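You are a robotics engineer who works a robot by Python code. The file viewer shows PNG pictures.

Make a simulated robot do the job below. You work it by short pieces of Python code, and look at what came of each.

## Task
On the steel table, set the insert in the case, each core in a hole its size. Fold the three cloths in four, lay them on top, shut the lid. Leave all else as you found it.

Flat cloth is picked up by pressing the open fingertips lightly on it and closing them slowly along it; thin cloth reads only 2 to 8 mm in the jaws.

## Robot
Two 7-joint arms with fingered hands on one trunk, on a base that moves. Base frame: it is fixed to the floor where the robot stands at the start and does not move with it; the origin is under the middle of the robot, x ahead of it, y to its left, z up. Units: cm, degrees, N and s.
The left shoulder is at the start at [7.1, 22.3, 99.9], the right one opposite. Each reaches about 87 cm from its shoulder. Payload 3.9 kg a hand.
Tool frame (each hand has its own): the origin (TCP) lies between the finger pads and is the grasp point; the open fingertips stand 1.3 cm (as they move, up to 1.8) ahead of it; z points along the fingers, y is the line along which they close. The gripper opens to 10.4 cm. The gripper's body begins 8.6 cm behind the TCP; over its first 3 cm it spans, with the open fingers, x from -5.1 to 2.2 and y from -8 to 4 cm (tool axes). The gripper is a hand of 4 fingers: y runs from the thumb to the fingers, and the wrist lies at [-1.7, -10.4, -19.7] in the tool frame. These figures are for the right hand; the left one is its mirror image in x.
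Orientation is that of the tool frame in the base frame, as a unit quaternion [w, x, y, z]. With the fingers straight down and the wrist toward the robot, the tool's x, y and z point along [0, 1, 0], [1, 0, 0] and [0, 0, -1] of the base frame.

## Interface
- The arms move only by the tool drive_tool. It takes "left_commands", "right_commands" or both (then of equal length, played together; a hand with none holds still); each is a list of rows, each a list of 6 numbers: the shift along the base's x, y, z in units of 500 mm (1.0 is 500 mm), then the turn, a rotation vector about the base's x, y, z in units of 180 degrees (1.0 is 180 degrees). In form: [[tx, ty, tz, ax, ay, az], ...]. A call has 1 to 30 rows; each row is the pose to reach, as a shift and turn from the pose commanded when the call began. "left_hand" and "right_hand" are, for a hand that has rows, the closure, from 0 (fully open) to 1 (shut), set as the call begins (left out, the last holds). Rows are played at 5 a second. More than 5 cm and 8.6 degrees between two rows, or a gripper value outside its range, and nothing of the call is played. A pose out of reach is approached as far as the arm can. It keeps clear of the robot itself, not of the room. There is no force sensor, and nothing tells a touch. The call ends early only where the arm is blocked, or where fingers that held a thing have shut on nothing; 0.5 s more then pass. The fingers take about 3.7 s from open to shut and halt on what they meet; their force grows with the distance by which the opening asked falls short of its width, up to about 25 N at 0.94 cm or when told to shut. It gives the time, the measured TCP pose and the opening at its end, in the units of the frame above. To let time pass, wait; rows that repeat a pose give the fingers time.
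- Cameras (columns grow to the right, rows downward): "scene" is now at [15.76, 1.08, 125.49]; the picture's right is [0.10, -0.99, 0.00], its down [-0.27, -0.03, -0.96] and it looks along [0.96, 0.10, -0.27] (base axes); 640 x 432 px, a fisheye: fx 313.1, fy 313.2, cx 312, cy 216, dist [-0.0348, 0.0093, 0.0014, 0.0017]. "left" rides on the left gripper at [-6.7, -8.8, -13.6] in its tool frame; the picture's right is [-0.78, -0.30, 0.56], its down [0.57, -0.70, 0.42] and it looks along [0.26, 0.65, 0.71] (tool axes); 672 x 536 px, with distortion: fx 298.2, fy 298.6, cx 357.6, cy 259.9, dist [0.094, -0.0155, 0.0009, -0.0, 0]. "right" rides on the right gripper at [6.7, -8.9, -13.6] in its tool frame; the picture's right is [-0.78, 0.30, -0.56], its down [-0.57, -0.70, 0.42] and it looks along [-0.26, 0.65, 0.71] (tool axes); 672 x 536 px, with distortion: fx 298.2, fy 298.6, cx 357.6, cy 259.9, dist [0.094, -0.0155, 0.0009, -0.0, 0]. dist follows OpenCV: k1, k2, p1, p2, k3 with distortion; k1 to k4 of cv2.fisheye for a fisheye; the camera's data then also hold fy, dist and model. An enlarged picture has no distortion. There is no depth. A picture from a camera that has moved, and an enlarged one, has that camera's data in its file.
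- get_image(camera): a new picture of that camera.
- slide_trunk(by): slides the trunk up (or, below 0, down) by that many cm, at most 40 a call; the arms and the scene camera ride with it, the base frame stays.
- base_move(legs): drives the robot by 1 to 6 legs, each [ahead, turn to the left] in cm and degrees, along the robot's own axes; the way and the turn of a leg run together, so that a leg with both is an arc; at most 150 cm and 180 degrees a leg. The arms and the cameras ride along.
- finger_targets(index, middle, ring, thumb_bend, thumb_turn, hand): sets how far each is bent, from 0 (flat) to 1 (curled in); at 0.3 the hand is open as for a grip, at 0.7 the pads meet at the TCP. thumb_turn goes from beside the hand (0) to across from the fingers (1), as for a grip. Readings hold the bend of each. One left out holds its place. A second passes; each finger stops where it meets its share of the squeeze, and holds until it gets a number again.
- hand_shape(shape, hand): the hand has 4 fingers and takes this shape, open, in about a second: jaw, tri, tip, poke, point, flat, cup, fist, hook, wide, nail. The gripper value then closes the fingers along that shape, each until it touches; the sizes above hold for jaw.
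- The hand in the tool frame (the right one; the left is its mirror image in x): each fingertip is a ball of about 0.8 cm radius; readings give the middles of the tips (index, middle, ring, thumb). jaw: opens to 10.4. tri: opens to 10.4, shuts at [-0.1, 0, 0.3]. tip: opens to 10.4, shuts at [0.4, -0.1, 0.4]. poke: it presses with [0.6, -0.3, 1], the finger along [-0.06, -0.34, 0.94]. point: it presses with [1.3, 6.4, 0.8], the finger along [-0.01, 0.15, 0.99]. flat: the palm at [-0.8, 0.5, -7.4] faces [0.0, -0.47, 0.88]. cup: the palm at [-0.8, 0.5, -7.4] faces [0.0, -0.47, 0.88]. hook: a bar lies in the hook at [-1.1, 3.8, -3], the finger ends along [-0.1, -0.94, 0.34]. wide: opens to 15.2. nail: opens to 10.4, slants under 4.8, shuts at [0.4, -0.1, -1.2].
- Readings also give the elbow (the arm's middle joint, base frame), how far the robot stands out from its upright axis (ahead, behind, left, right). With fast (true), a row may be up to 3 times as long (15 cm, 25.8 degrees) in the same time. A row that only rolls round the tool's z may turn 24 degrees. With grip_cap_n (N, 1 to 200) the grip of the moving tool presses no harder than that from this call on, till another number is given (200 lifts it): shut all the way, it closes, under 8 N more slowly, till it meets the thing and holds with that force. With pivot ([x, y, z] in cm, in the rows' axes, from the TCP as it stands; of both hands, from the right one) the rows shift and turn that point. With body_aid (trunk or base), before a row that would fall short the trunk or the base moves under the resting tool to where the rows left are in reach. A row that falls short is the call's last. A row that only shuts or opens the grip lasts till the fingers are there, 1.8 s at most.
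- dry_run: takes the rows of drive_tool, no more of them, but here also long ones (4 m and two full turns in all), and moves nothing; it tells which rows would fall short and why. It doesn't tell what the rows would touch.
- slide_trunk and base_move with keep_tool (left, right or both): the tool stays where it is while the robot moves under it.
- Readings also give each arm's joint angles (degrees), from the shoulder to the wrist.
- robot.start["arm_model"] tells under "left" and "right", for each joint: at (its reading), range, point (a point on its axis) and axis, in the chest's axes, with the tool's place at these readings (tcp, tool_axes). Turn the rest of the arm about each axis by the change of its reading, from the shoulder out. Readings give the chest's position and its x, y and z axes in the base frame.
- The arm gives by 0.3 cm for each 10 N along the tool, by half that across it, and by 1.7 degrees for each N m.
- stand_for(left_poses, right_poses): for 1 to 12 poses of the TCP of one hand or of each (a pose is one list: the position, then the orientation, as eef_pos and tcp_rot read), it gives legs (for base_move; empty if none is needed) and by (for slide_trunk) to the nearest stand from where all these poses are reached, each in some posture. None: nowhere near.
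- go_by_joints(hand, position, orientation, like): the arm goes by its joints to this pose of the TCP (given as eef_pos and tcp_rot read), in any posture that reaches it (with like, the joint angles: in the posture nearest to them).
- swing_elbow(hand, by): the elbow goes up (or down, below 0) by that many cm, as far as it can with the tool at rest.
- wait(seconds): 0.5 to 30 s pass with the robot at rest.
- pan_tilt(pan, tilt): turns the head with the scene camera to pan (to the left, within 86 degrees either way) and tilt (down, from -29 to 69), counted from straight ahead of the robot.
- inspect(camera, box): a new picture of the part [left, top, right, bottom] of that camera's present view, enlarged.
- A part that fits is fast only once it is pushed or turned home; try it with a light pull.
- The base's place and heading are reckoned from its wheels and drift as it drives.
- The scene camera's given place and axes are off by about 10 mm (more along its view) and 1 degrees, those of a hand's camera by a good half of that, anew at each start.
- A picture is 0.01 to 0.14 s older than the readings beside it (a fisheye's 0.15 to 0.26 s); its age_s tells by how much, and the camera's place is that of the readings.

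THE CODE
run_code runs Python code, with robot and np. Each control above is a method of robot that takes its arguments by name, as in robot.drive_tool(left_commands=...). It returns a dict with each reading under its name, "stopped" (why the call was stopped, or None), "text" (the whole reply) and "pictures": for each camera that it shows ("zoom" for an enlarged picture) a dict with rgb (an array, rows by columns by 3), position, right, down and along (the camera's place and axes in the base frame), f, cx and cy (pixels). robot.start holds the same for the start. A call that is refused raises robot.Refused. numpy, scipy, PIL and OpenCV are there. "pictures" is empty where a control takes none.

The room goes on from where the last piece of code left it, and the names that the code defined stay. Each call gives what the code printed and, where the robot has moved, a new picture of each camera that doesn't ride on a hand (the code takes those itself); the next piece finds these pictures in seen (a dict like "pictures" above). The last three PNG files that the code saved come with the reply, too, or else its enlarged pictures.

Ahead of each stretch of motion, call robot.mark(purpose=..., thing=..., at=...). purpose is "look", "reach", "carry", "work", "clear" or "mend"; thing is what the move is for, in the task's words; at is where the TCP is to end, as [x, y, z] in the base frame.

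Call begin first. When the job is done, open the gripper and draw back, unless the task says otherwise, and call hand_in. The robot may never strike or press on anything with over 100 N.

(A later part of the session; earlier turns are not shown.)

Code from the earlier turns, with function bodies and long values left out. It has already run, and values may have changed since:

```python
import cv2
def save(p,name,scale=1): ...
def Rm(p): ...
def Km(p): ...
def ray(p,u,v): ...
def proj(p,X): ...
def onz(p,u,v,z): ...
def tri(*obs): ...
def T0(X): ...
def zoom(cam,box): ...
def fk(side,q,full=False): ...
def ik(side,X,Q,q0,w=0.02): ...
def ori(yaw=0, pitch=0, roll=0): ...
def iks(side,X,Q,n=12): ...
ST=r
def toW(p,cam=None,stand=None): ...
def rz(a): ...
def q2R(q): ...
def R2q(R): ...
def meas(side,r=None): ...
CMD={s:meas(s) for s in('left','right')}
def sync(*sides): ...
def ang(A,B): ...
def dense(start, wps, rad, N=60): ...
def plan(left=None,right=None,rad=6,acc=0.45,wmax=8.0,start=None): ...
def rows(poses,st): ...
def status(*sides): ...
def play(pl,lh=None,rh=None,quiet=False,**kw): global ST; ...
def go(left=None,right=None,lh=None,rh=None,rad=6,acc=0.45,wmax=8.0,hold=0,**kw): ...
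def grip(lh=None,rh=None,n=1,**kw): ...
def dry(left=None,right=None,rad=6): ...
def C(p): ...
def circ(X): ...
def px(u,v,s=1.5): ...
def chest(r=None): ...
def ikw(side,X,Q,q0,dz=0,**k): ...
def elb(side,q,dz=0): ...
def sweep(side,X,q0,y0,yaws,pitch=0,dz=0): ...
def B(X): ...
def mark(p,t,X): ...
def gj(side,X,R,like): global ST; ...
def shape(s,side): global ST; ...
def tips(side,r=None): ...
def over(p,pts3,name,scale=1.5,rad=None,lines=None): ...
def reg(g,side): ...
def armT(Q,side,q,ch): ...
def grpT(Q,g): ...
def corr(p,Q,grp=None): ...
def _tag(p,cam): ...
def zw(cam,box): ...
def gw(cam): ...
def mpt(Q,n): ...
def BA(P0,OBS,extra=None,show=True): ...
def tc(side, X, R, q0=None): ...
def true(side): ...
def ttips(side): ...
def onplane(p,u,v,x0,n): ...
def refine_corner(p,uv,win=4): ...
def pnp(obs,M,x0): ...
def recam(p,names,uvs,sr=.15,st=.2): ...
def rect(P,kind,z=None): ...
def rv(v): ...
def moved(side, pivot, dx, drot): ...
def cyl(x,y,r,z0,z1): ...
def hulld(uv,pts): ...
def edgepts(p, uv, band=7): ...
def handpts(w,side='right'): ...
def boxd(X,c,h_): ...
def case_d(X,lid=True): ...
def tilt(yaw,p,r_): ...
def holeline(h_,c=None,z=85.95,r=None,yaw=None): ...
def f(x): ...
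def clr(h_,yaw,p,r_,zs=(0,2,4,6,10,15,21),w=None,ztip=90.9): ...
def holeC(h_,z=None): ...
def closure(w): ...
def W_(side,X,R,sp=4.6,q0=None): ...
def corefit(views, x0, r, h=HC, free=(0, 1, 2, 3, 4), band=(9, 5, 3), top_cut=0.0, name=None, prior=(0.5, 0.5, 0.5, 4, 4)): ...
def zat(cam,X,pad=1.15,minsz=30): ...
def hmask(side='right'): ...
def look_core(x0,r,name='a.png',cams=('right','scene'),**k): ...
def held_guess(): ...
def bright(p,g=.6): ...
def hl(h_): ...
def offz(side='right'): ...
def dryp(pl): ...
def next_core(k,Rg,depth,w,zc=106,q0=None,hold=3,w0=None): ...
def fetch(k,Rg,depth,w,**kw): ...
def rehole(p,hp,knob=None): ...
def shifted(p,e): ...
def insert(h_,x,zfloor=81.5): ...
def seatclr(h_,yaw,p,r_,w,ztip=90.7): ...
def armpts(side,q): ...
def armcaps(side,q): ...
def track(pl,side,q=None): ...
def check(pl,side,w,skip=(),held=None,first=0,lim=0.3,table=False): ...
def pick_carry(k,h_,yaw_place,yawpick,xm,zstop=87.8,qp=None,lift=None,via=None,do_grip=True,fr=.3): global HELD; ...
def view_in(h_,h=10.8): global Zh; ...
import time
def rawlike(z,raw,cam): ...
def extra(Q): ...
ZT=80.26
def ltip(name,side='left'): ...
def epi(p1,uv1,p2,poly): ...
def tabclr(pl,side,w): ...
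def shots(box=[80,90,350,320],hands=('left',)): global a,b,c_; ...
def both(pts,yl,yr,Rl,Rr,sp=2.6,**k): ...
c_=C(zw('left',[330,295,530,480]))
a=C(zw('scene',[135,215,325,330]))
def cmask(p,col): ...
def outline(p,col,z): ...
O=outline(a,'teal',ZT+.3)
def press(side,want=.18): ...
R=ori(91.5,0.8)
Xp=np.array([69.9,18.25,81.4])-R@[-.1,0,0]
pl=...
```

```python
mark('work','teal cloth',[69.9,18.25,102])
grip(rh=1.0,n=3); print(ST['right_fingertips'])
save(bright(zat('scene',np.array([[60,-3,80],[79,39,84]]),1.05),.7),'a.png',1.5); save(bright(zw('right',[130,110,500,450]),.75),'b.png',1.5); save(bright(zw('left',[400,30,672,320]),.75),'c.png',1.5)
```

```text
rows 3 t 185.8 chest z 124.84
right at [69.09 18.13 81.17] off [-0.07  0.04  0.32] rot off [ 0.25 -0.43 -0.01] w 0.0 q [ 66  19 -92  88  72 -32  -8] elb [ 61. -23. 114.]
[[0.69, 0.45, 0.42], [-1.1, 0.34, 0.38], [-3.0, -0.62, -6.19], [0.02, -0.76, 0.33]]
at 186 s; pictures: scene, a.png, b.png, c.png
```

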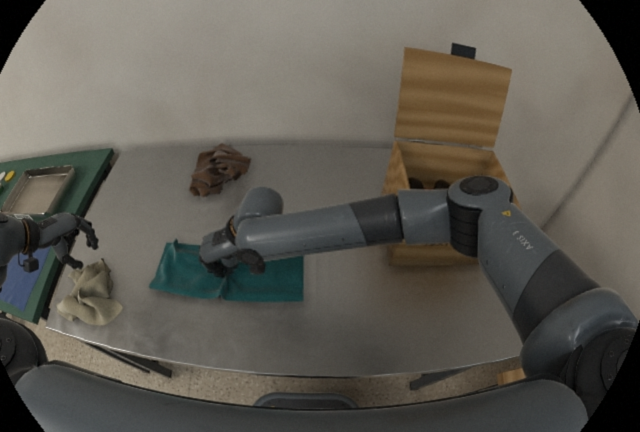

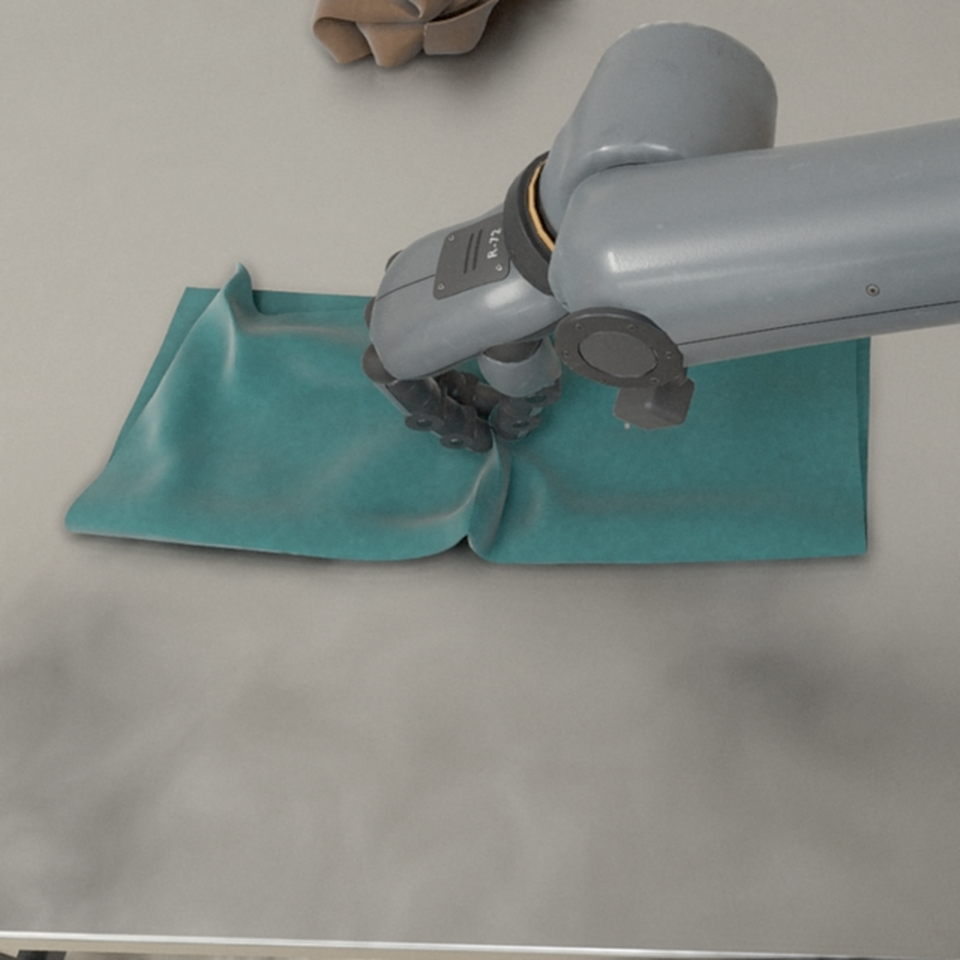

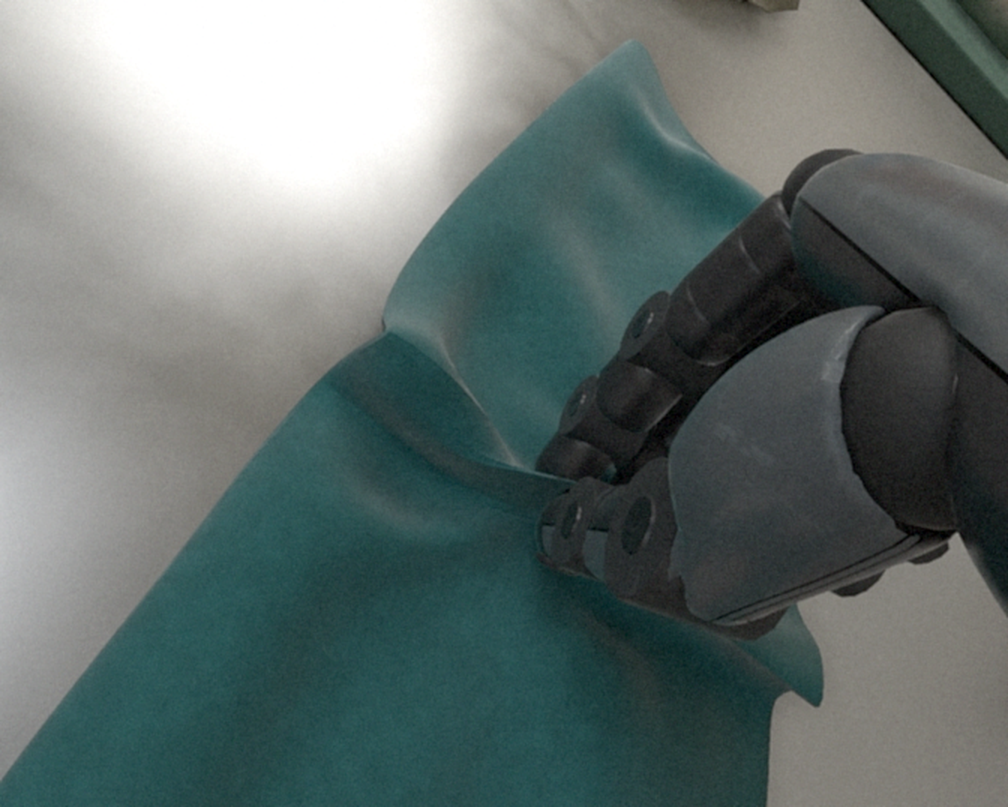

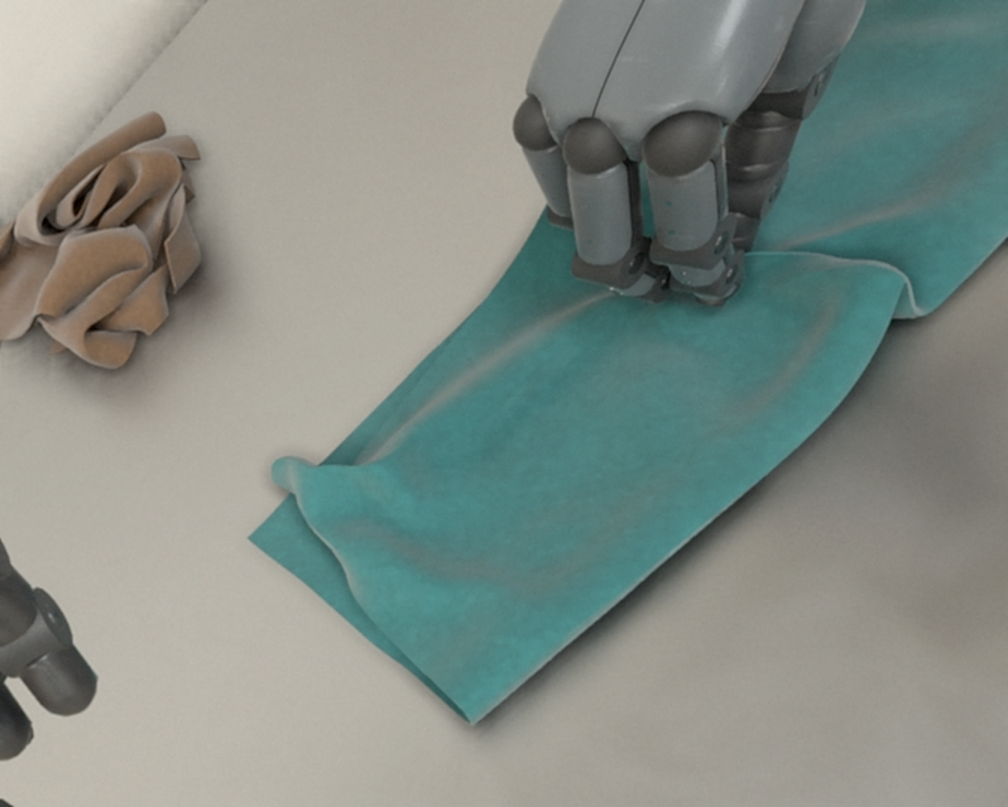

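```python
xt,Rt=true('right')
go(right=[W_('right',[xt[0],xt[1],101.5],ori(90),2.2)],acc=.25)
time.sleep(1.5)
Y=np.array([[60,12,80],[79,25,104]])
a=zat('scene',Y,1.5); save(bright(a,.7),'a.png',1.5); b=C(gw('right')); save(bright(b,.75),'b.png',1.5); c_=C(zw('left',[380,0,672,300])); save(bright(c_,.75),'c.png',1.5)
```

```text
rows 12 t 188.6 chest z 124.79
right at [ 69.21  18.11 101.06] off [-0.08  0.    0.06] rot off [ 0.18 -0.19  0.31] w 0.0 q [ 82  30 -78 107  84 -48   2] elb [ 63. -26. 124.]
at 192 s; pictures: scene, a.png, b.png, c.png
```

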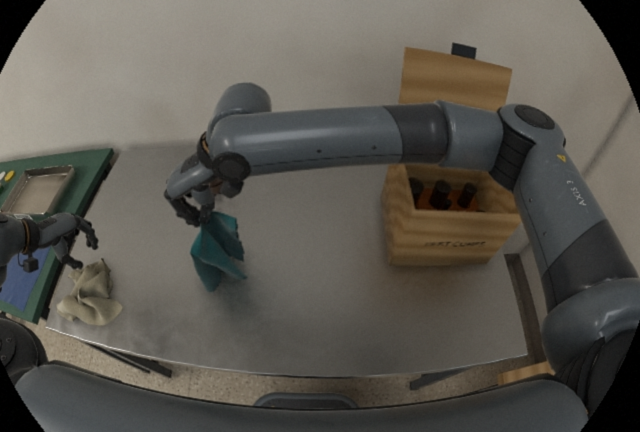

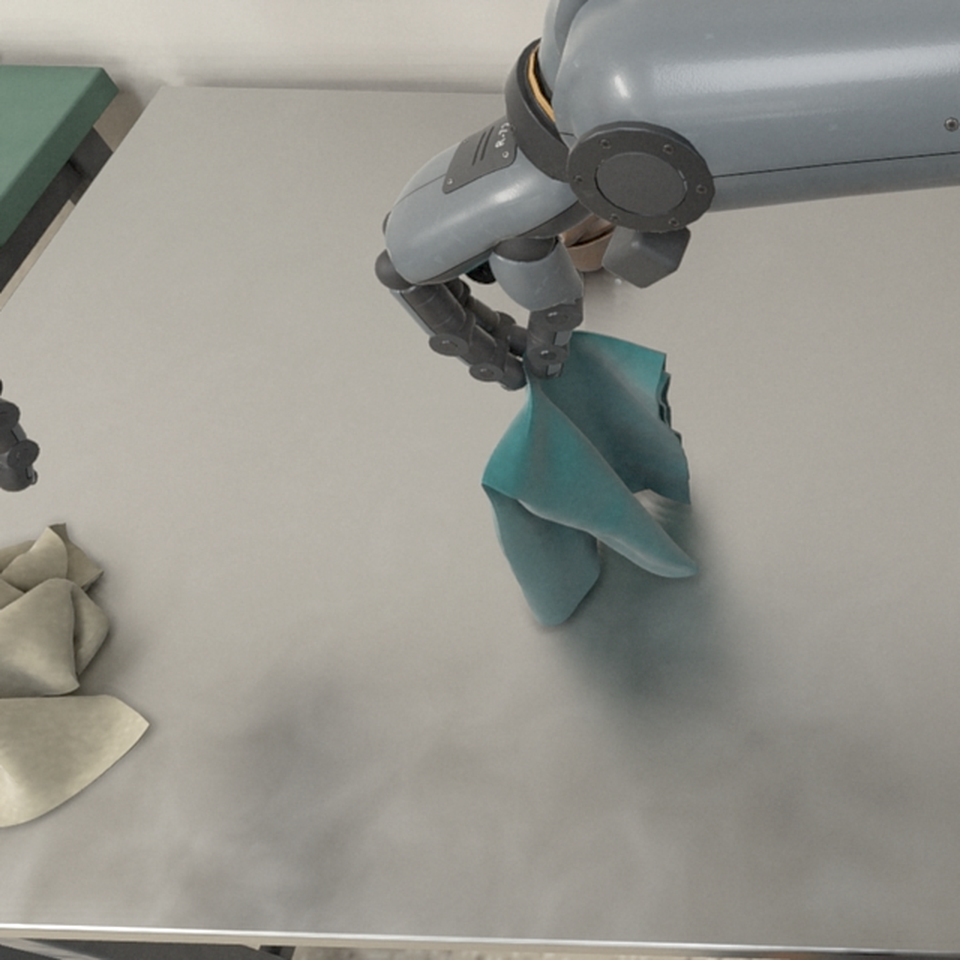

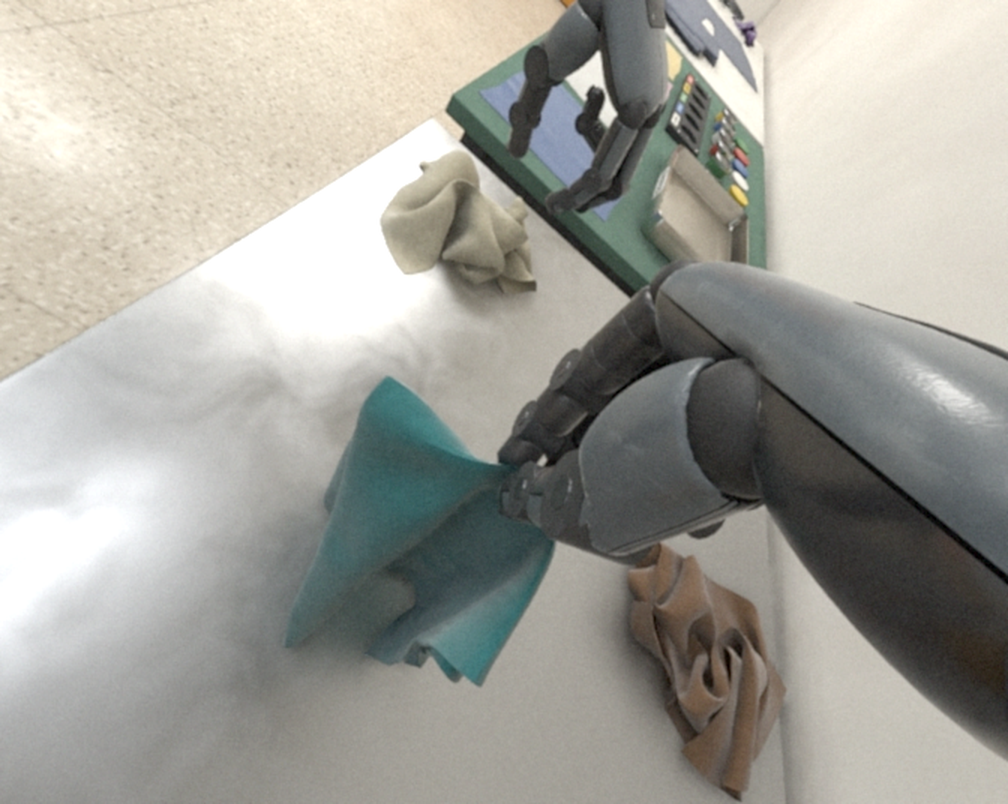

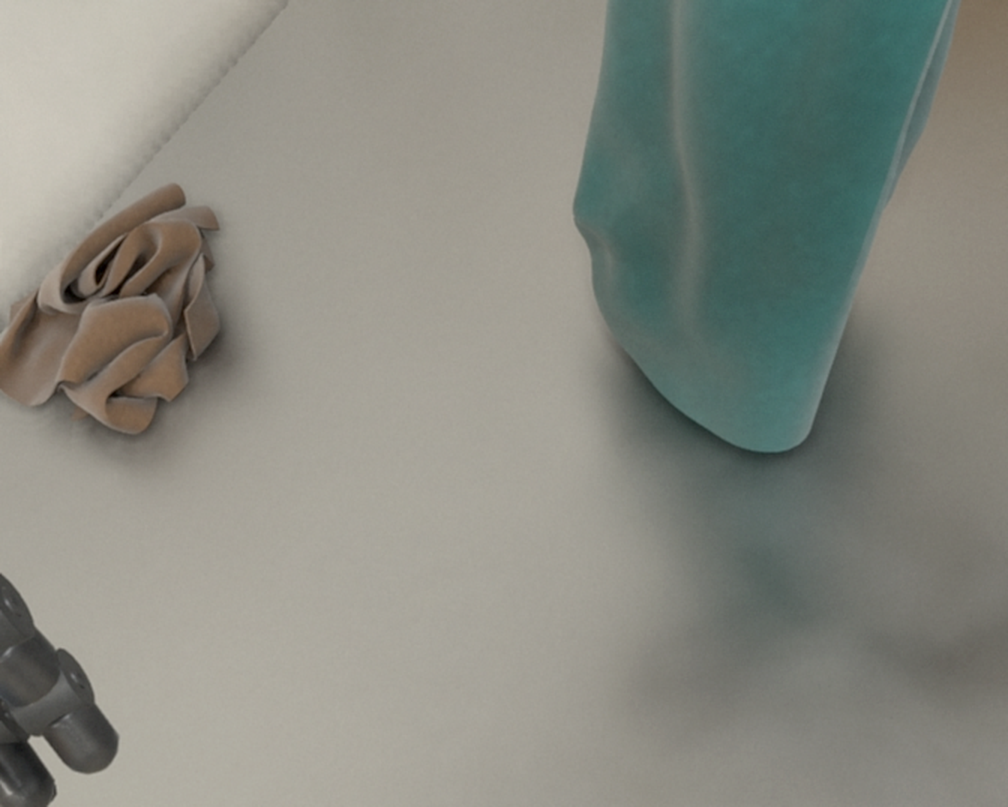

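```python
xt=true('right')[0]
for n,(u,w) in {'N':((483,484),(388,377)),'F':((666,354),(480,685)),'Rnear':((697,574),(286,647)),'Lnear':((552,626),(326,508)),'farbot':((690,502),(370,657))}.items():
    X,e=tri((a,*px(*u)),(b,*px(*w))); print(n,X-xt,e)
save(bright(zw('scene',[180,200,275,295]),.6),'a.png',1.5); save(bright(zw('right',[170,240,400,470]),.6),'b.png',1.5); save(bright(gw('left'),.7),'c.png',1.5)
```

```text
N [-6.29  1.04 -1.55] [0.03, 0.03]
F [ 1.48 -6.19 -1.62] [0.01, 0.01]
Rnear [ -1.53  -5.3  -20.62] [0.16, 0.16]
Lnear [ -4.15   3.47 -23.03] [0.61, 0.61]
farbot [  2.97  -4.3  -19.49] [0.07, 0.07]
at 192 s; pictures: a.png, b.png, c.png
```

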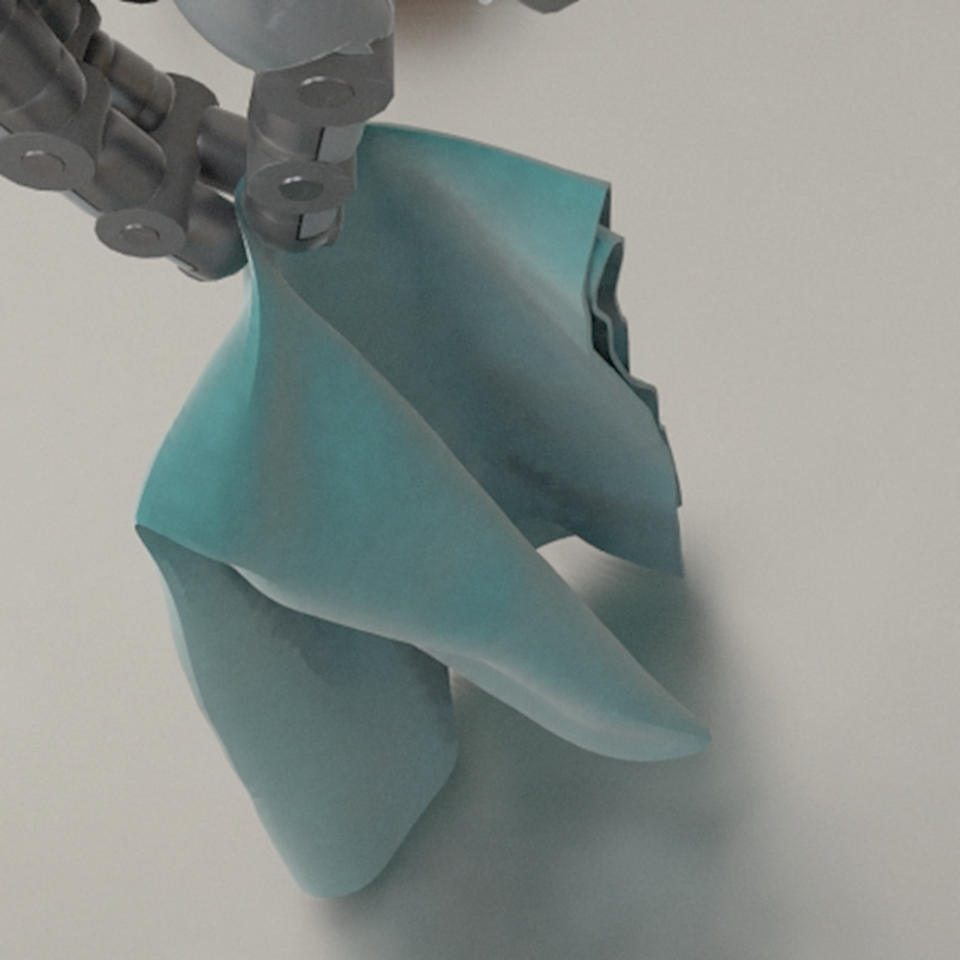

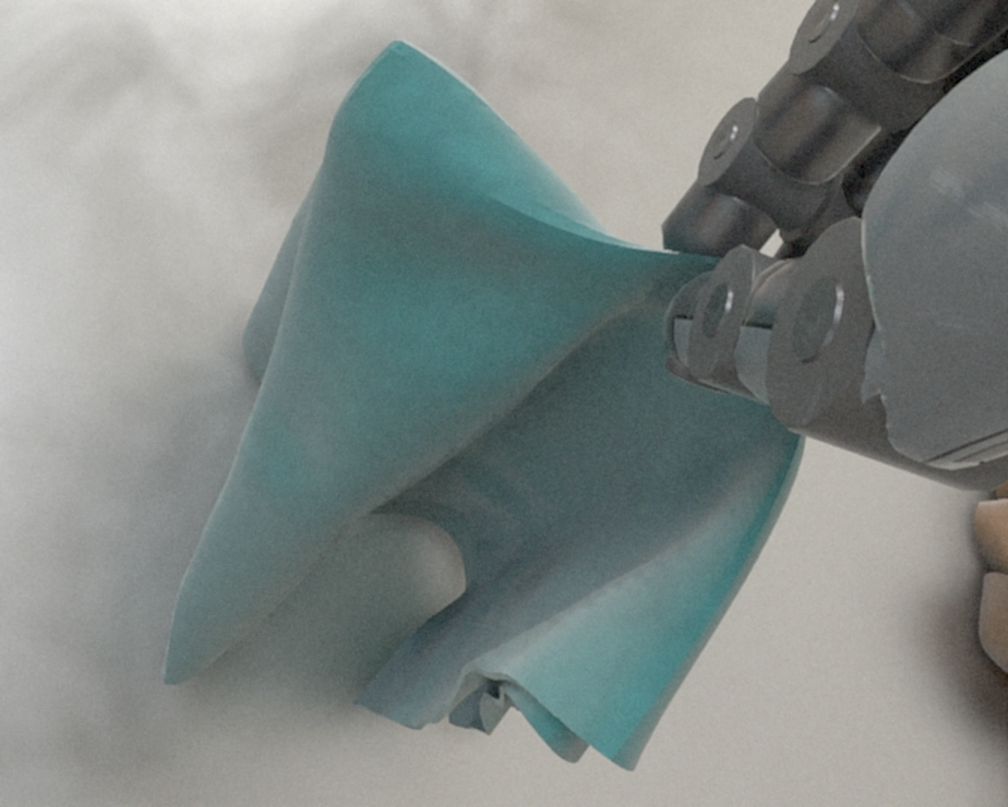

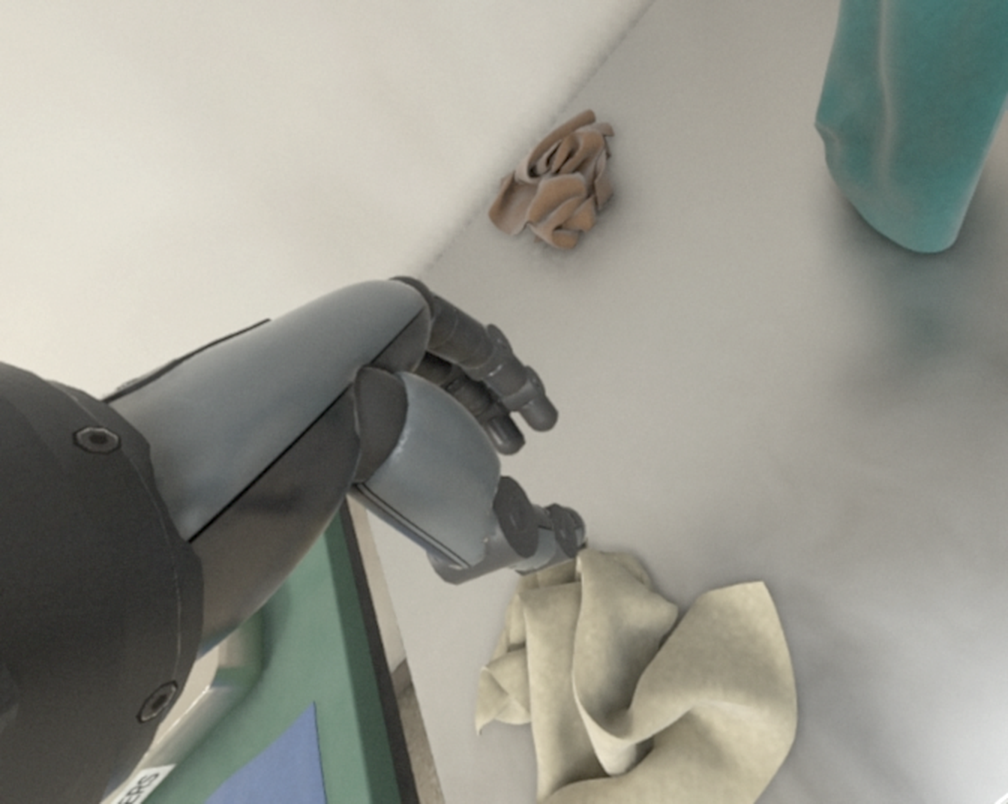

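```python
wp=[W_('right',[70,12,104],ori(100),3),W_('right',[70,-2,104],ori(115),3),W_('right',[70,3,99],ori(115,-8),2.5),W_('right',[70,21,84.5],ori(115,-30),2.5),W_('right',[70,23,82.7],ori(115,-32),1.2)]
pl=plan(right=wp,rad=[3,3,3,1],acc=.25); check(pl,'right',1); tabclr(pl,'right',0)
if dryp(pl):
    mark('work','teal cloth',[70,23,82.7]); play(pl)
    a=zat('scene',np.array([[58,0,80],[82,28,86]]),1.1); save(bright(a,.65),'a.png',1.5); save(bright(gw('right'),.7),'b.png',1.5); save(bright(zw('left',[380,0,672,300]),.7),'c.png',1.5)
```

```text
least clearance (15.46, 15, 'case', 120, 119)
right table: hand 0.4 arm 19.9
23 rows: right hand would fall short: row 22, 23 (row 22: the arm would meet the robot's body; short by 0.5 cm and 0.0 degrees; the last pose is in reach with the trunk moved by -15.0 cm; with body_aid the robot looks for a place from which the rows are in reach)
at 192 s; pictures: scene
```

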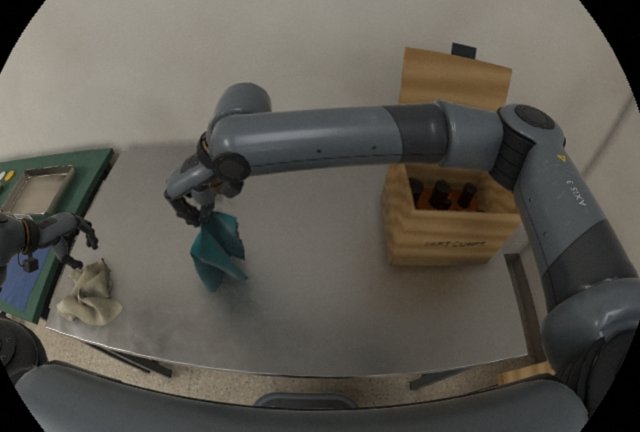

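```python
wp=[W_('right',[70,11,104],ori(100),3),W_('right',[70,-4.5,104],ori(113),3),W_('right',[70,0.5,99],ori(113,-8),2.5),W_('right',[70,18.5,84.5],ori(113,-26),2.5),W_('right',[70,20.5,82.6],ori(113,-28),1.2)]
pl=plan(right=wp,rad=[3,3,3,1],acc=.25); check(pl,'right',1); tabclr(pl,'right',0)
if dryp(pl):
    mark('work','teal cloth',[70,20.5,82.6]); play(pl)
    a=zat('scene',np.array([[58,-3,80],[82,26,86]]),1.1); save(bright(a,.65),'a.png',1.5); save(bright(gw('right'),.7),'b.png',1.5); save(bright(zw('left',[380,0,672,300]),.7),'c.png',1.5)
```

```text
least clearance (13.36, 8, 'case', 72, 119)
right table: hand 0.3 arm 19.7
24 rows: every row is in reach
rows 24 t 197.3 chest z 124.78
right at [69.39 20.27 82.39] off [-0.11 -0.01  0.09] rot off [-0.11  0.02  0.25] w 0.0 q [ 77  -7 -90  61  84 -64 -31] elb [ 59. -10. 117.]
at 197 s; pictures: scene, a.png, b.png, c.png
```

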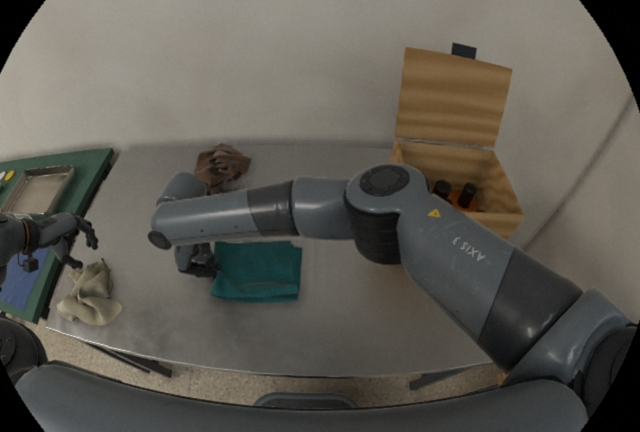

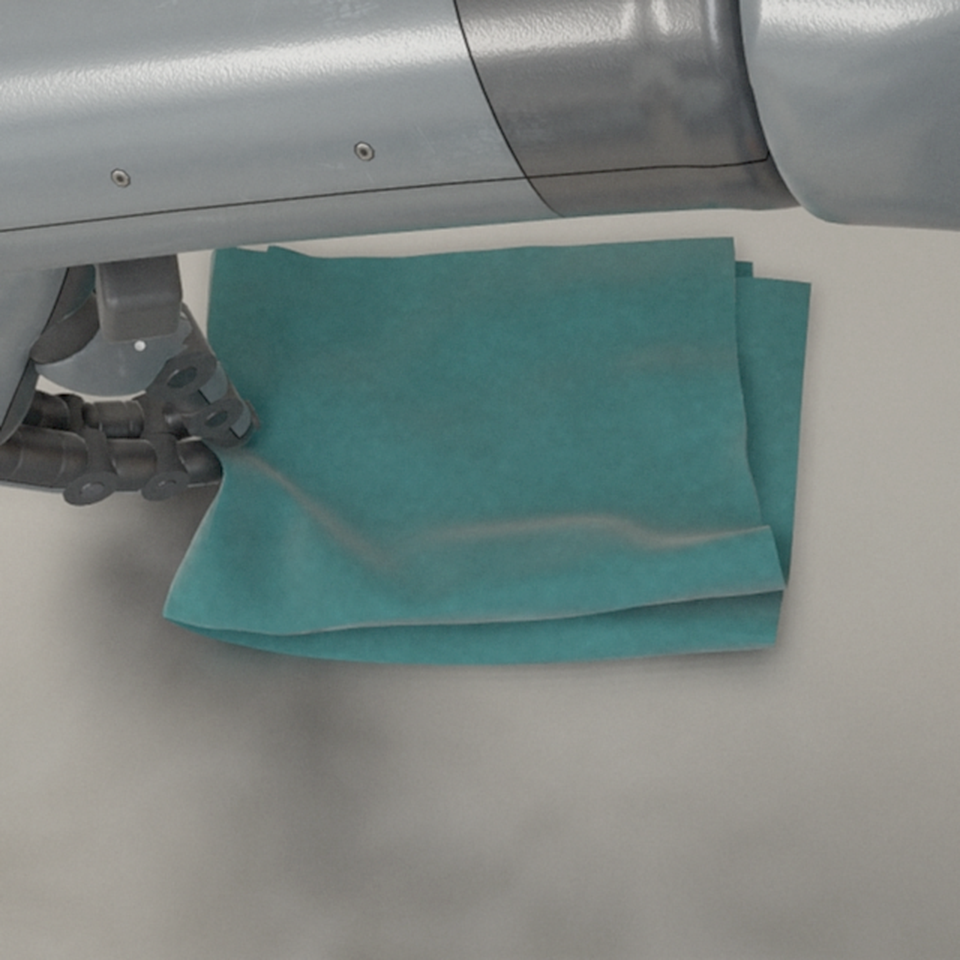

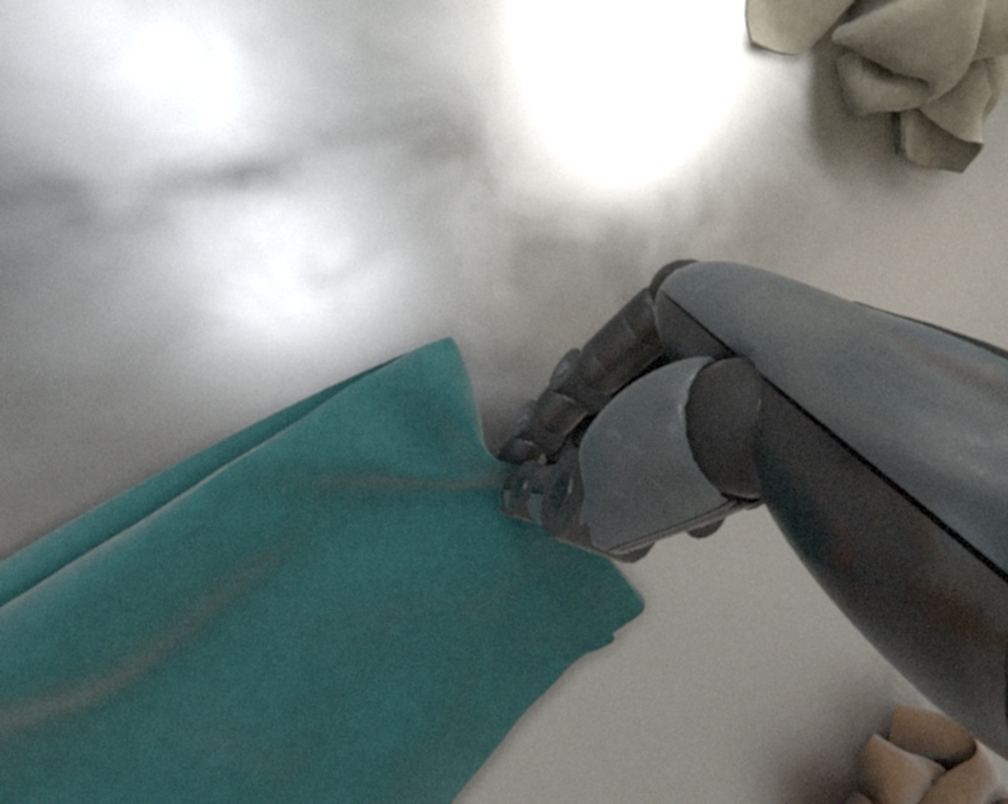

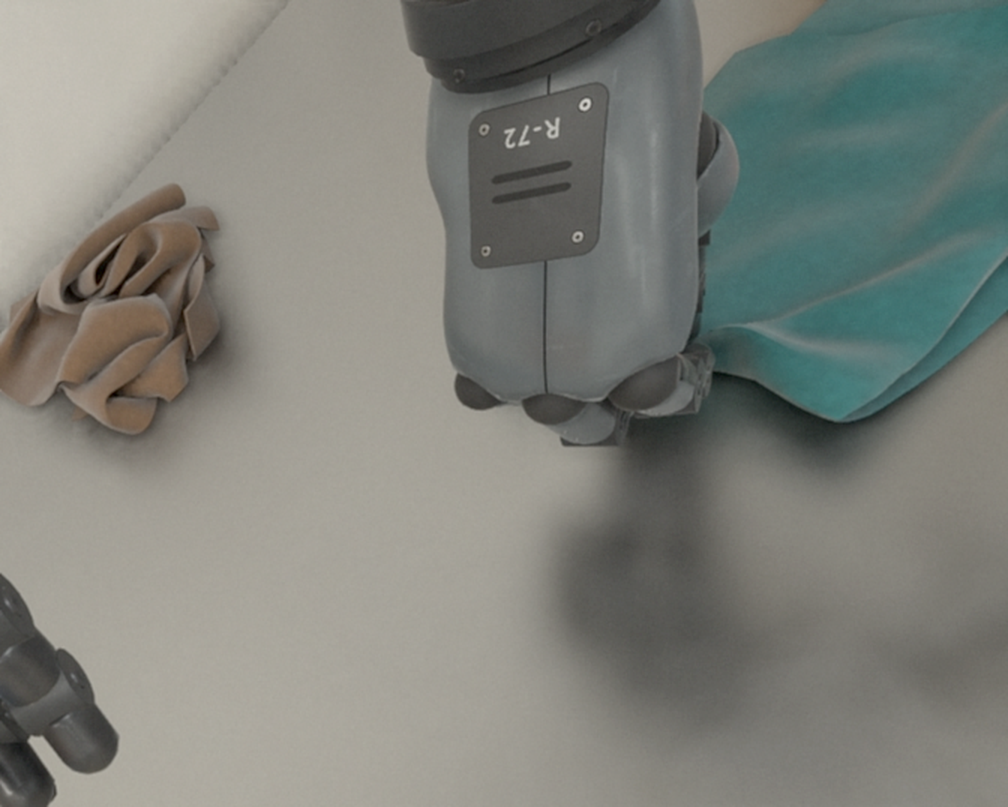

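```python
Rw=ori(113,-12); q0=[60,60,-60,70,110,-80,-90]
wp=[W_('right',[70,12,95],ori(113,-18),3),W_('right',[66,2,105],Rw,3.5),W_('right',[63.5,-48,105],ori(105,-15),3.8,q0),W_('right',[71,-55,105],ori(108,-18),3,q0),W_('right',[82.6,-54,105],ori(113,-20),3,q0),W_('right',[82.6,-46,103.6],ori(113,-20),2,q0),W_('right',[82.7,-35.5,102.5],ori(113,-18),2,q0)]
pl=plan(right=wp,rad=[4,6,5,4,3,2],acc=.25); check(pl,'right',0); print(np.array(track(pl,'right'))[::6].round(0)); dryp(pl)
```

```text
least clearance (1.79, 34, 'case', 0, 119)
[[  75.   -6.  -88.   63.   81.  -66.  -30.]
 [  79.   29.  -79.  104.   91.  -67.  -26.]
 [  70.   70.  -62.  134.  108.  -70.  -36.]
 [   8.   99.   -4.  131.  122.  -79.  -69.]
 [ -13.  102.   10.  100.  122.  -90.  -99.]
 [  72.   77.  -73.   61.  114.  -96. -114.]
 [  72.   78.  -72.   81.  115.  -88.  -96.]]
41 rows: every row is in reach
at 197 s; pictures: scene
```

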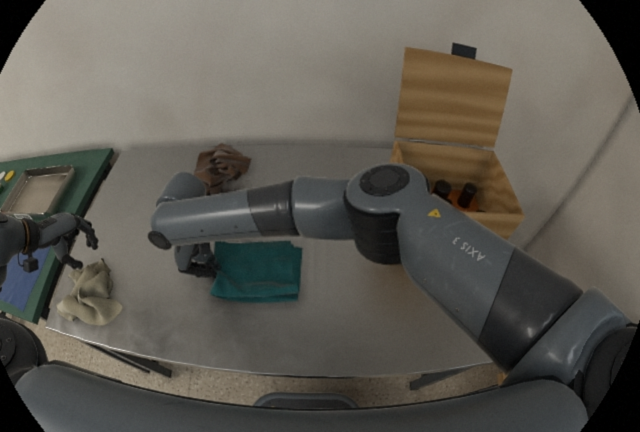

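```python
mark('carry','teal cloth',[82.7,-26.5,94.5])
pl=plan(right=wp[:5],rad=[4,6,5,4],acc=.25); play(pl)
save(bright(gw('right'),.7),'c.png',1.0)
go(right=wp[5:],rad=2,acc=.25)
a=C(zw('scene',[380,80,600,300])); save(bright(a,.65),'a.png',1.5); save(bright(gw('right'),.7),'b.png',1.5)
```

```text
rows 32 t 205.0 chest z 124.78
right at [ 82.17 -53.92 104.58] off [-0.03 -0.02  0.  ] rot off [ 0.02 -0.13  0.19] w 0.0 q [  70   74  -66   57  110  -98 -115] elb [ 52. -45. 128.]
rows 11 t 207.8 chest z 124.81
right at [ 82.17 -35.48 102.09] off [-0.03 -0.    0.06] rot off [ 0.16 -0.18  0.25] w 0.0 q [ 68  75 -66  87 113 -87 -88] elb [ 51. -46. 128.]
at 209 s; pictures: scene, c.png, a.png, b.png
```

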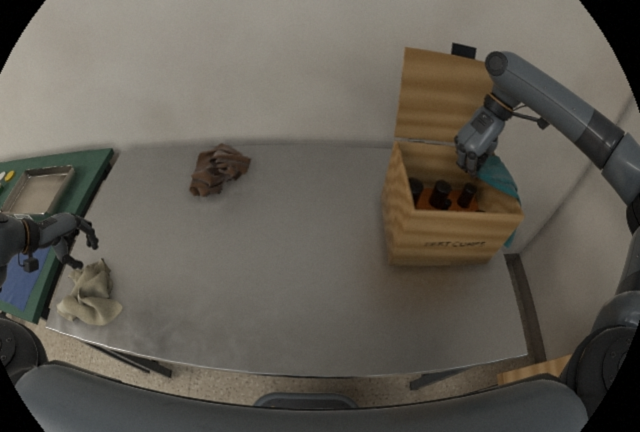

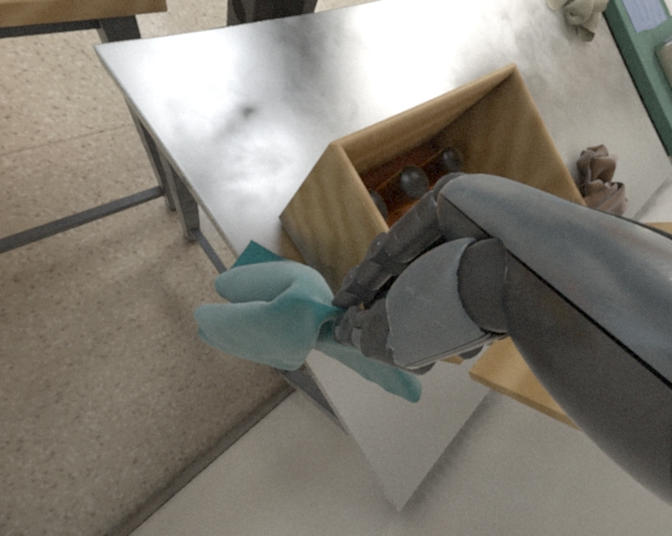

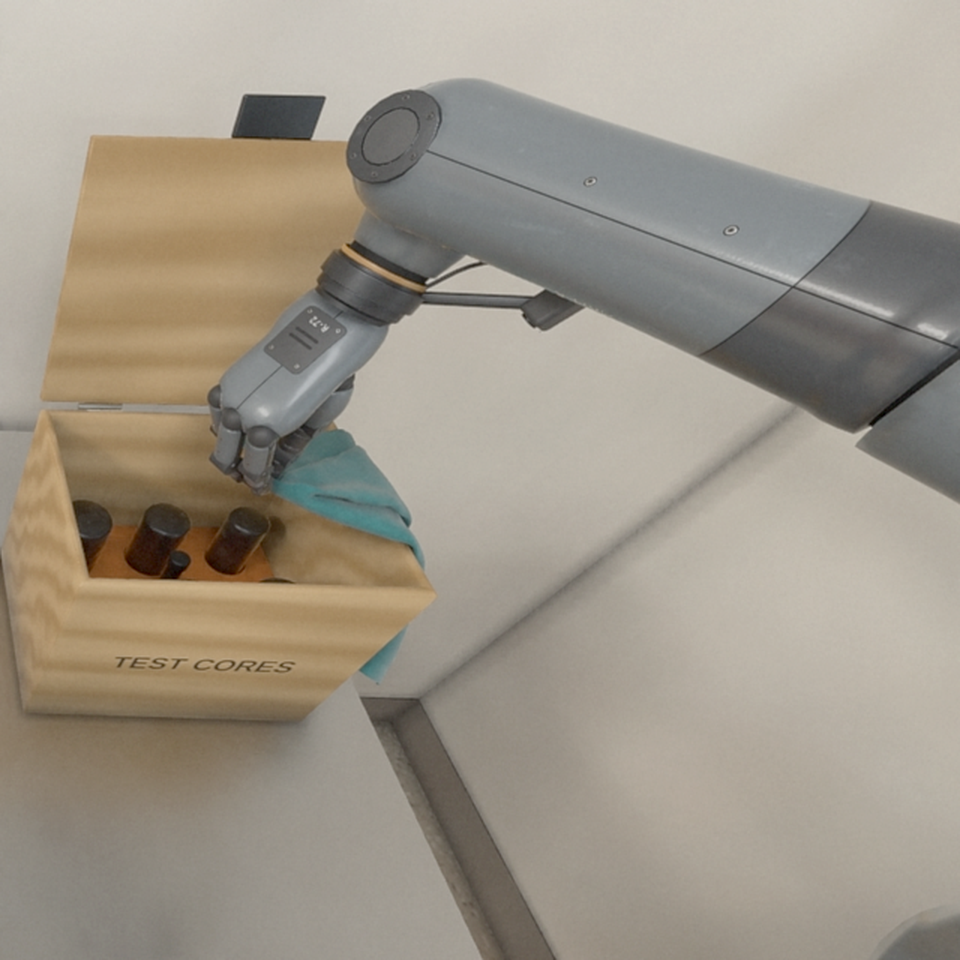

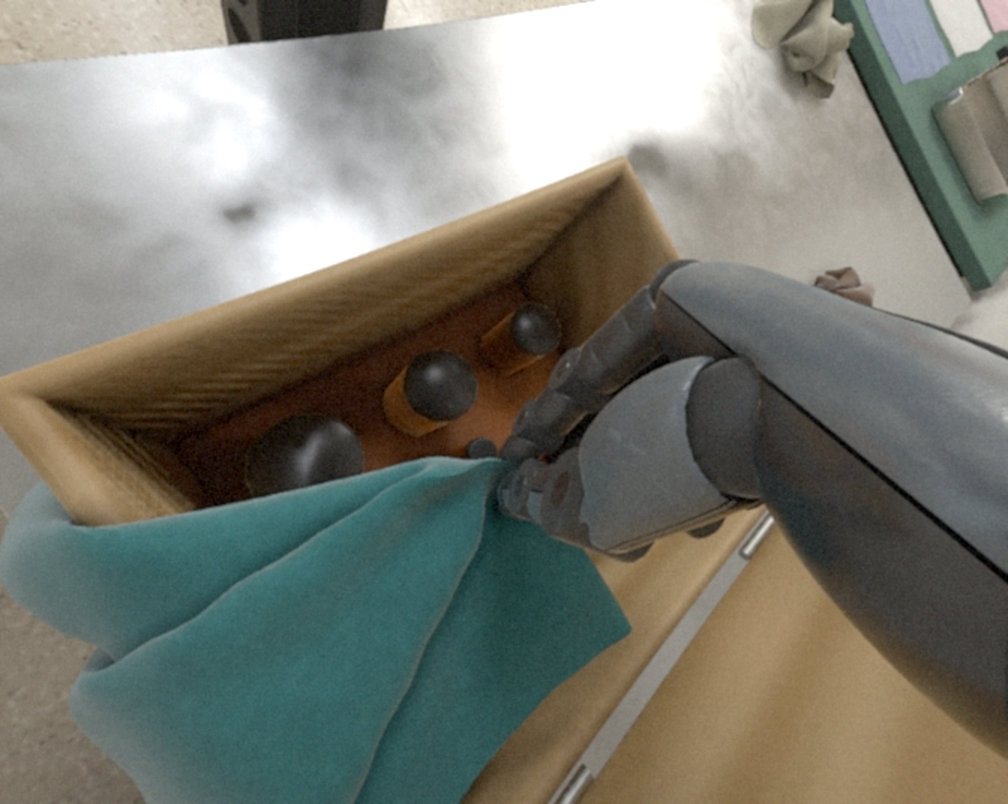

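```python
save(bright(zw('scene',[450,135,540,255]),.55),'a.png',1.5); save(bright(zw('right',[0,270,440,536]),.6),'b.png',1.5); save(bright(zw('right',[270,270,440,440]),.55),'c.png',1.5)
print(ST['right_fingertips'])
o,d=ray(a,*px(378,683)); print([o+d*(y-o[1])/d[1] for y in(-47,-49)])
```

```text
[[0.69, 0.6, 0.4], [-1.11, 0.11, 0.43], [-3.02, -0.58, -6.54], [-0.04, -0.69, 0.3]]
[array([ 70.19, -47.  ,  90.33]), array([ 71.58, -49.  ,  88.02])]
at 210 s; pictures: a.png, b.png, c.png
```

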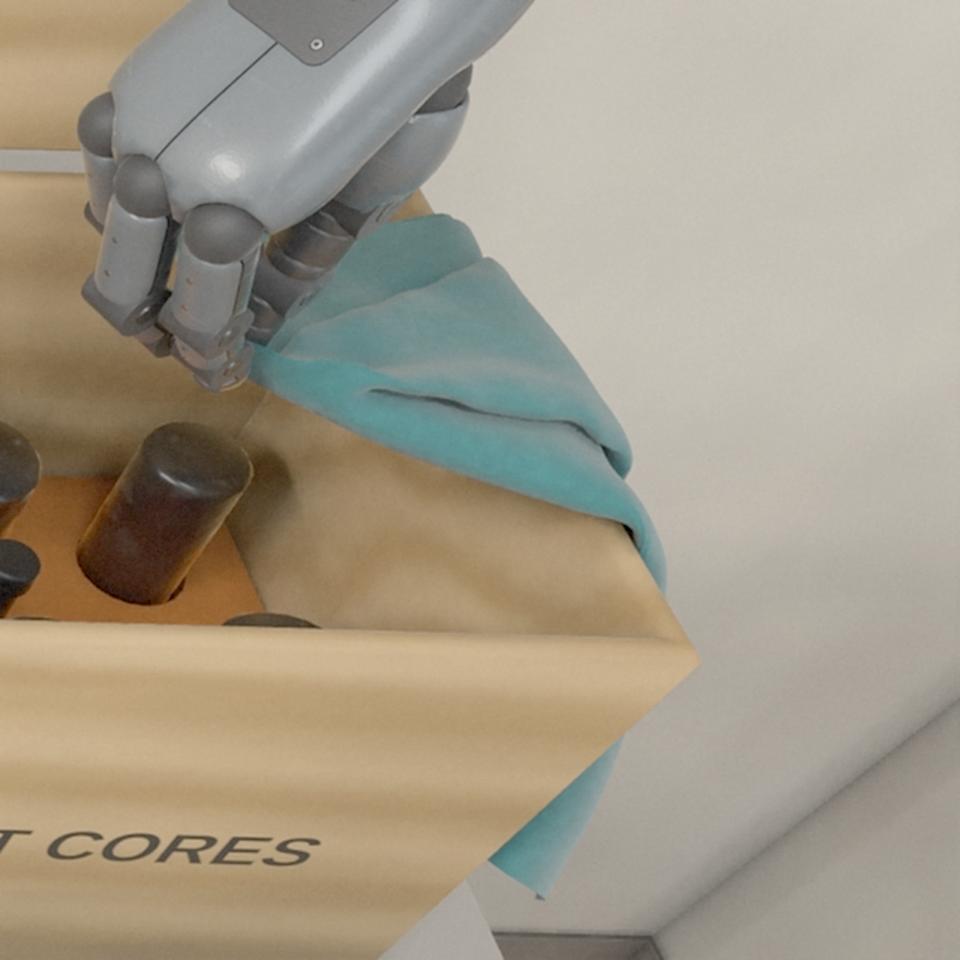

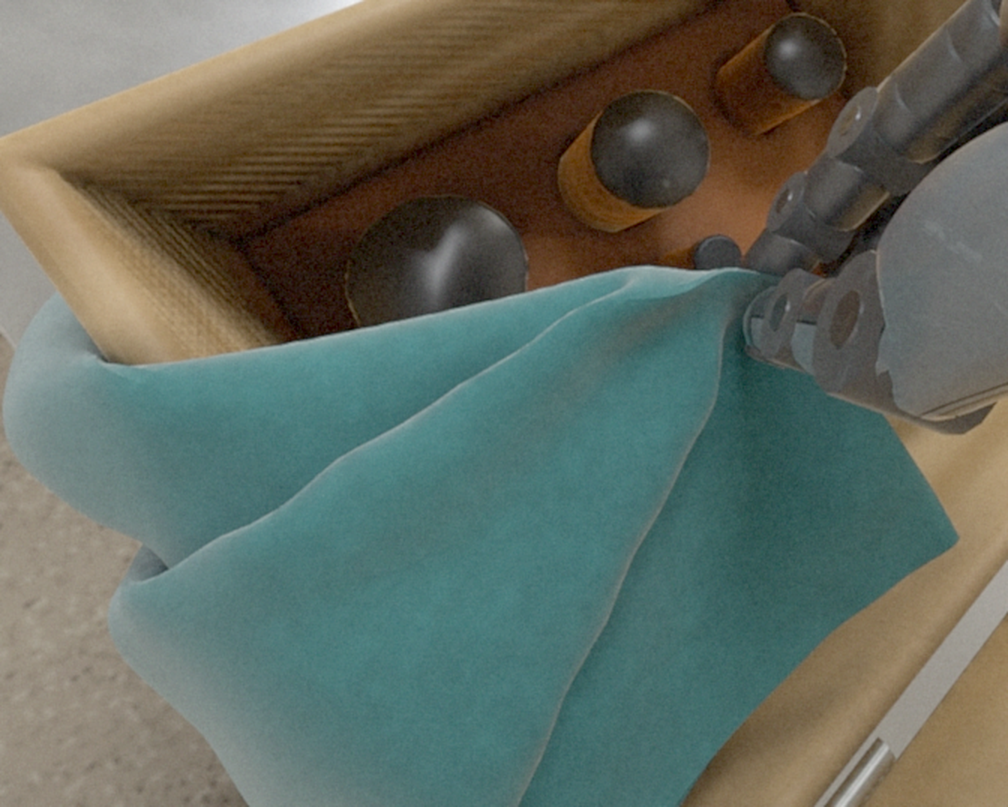

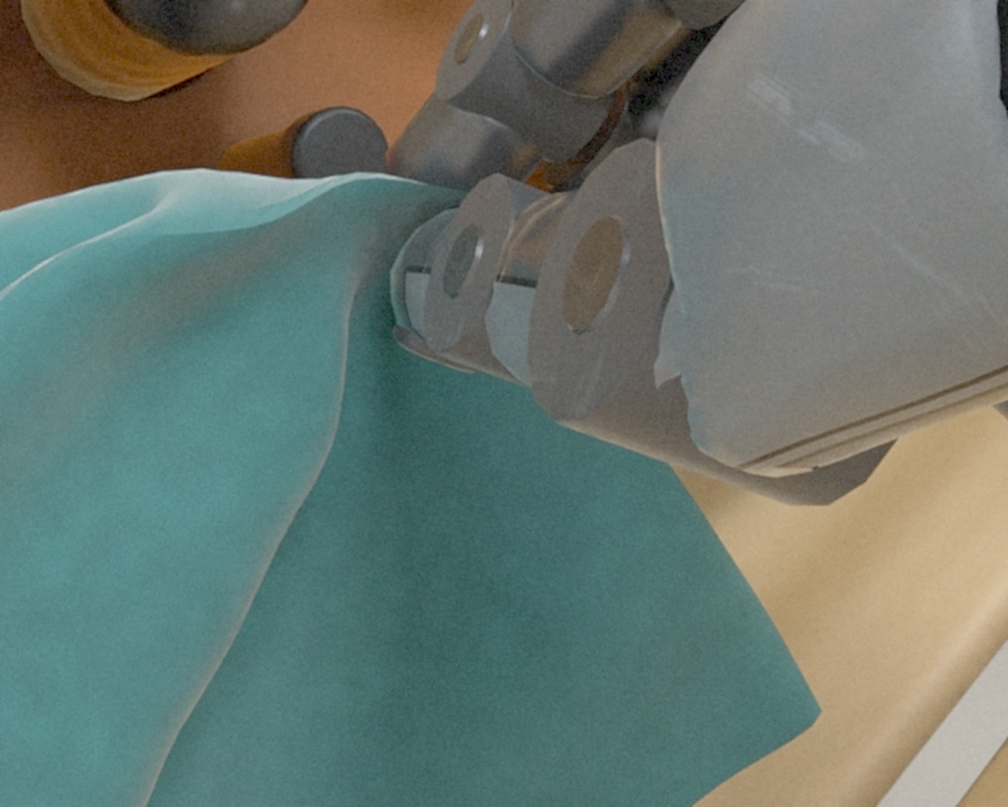

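```python
wr=[W_('right',[81,-37,116],ori(105,-12),3.5),W_('right',[76,-24,123],ori(95,-8),3.5),W_('right',[76,0,119],ori(85,0),3.5),W_('right',[77,13,110],ori(80,0),3.5)]
pl=plan(right=wr,rad=6,acc=.25); check(pl,'right',0,first=1)
if dryp(pl):
    mark('mend','teal cloth',[77,13,110]); play(pl); time.sleep(2)
    a=zat('scene',np.array([[68,3,82],[86,23,112]]),1.3); save(bright(a,.65),'a.png',1.5); b=C(gw('right')); save(bright(b,.7),'b.png',1.5); c_=C(gw('left')); save(bright(c_,.7),'c.png',1.5)
```

```text
least clearance (8.25, 1, 'case', 1, 119)
23 rows: every row is in reach
rows 23 t 214.5 chest z 124.84
right at [ 76.63  12.78 109.43] off [0.01 0.   0.01] rot off [0.02 0.13 0.33] w 0.0 q [ 91  40 -76 103  98 -51   0] elb [ 62. -30. 130.]
at 218 s; pictures: scene, a.png, b.png, c.png
```

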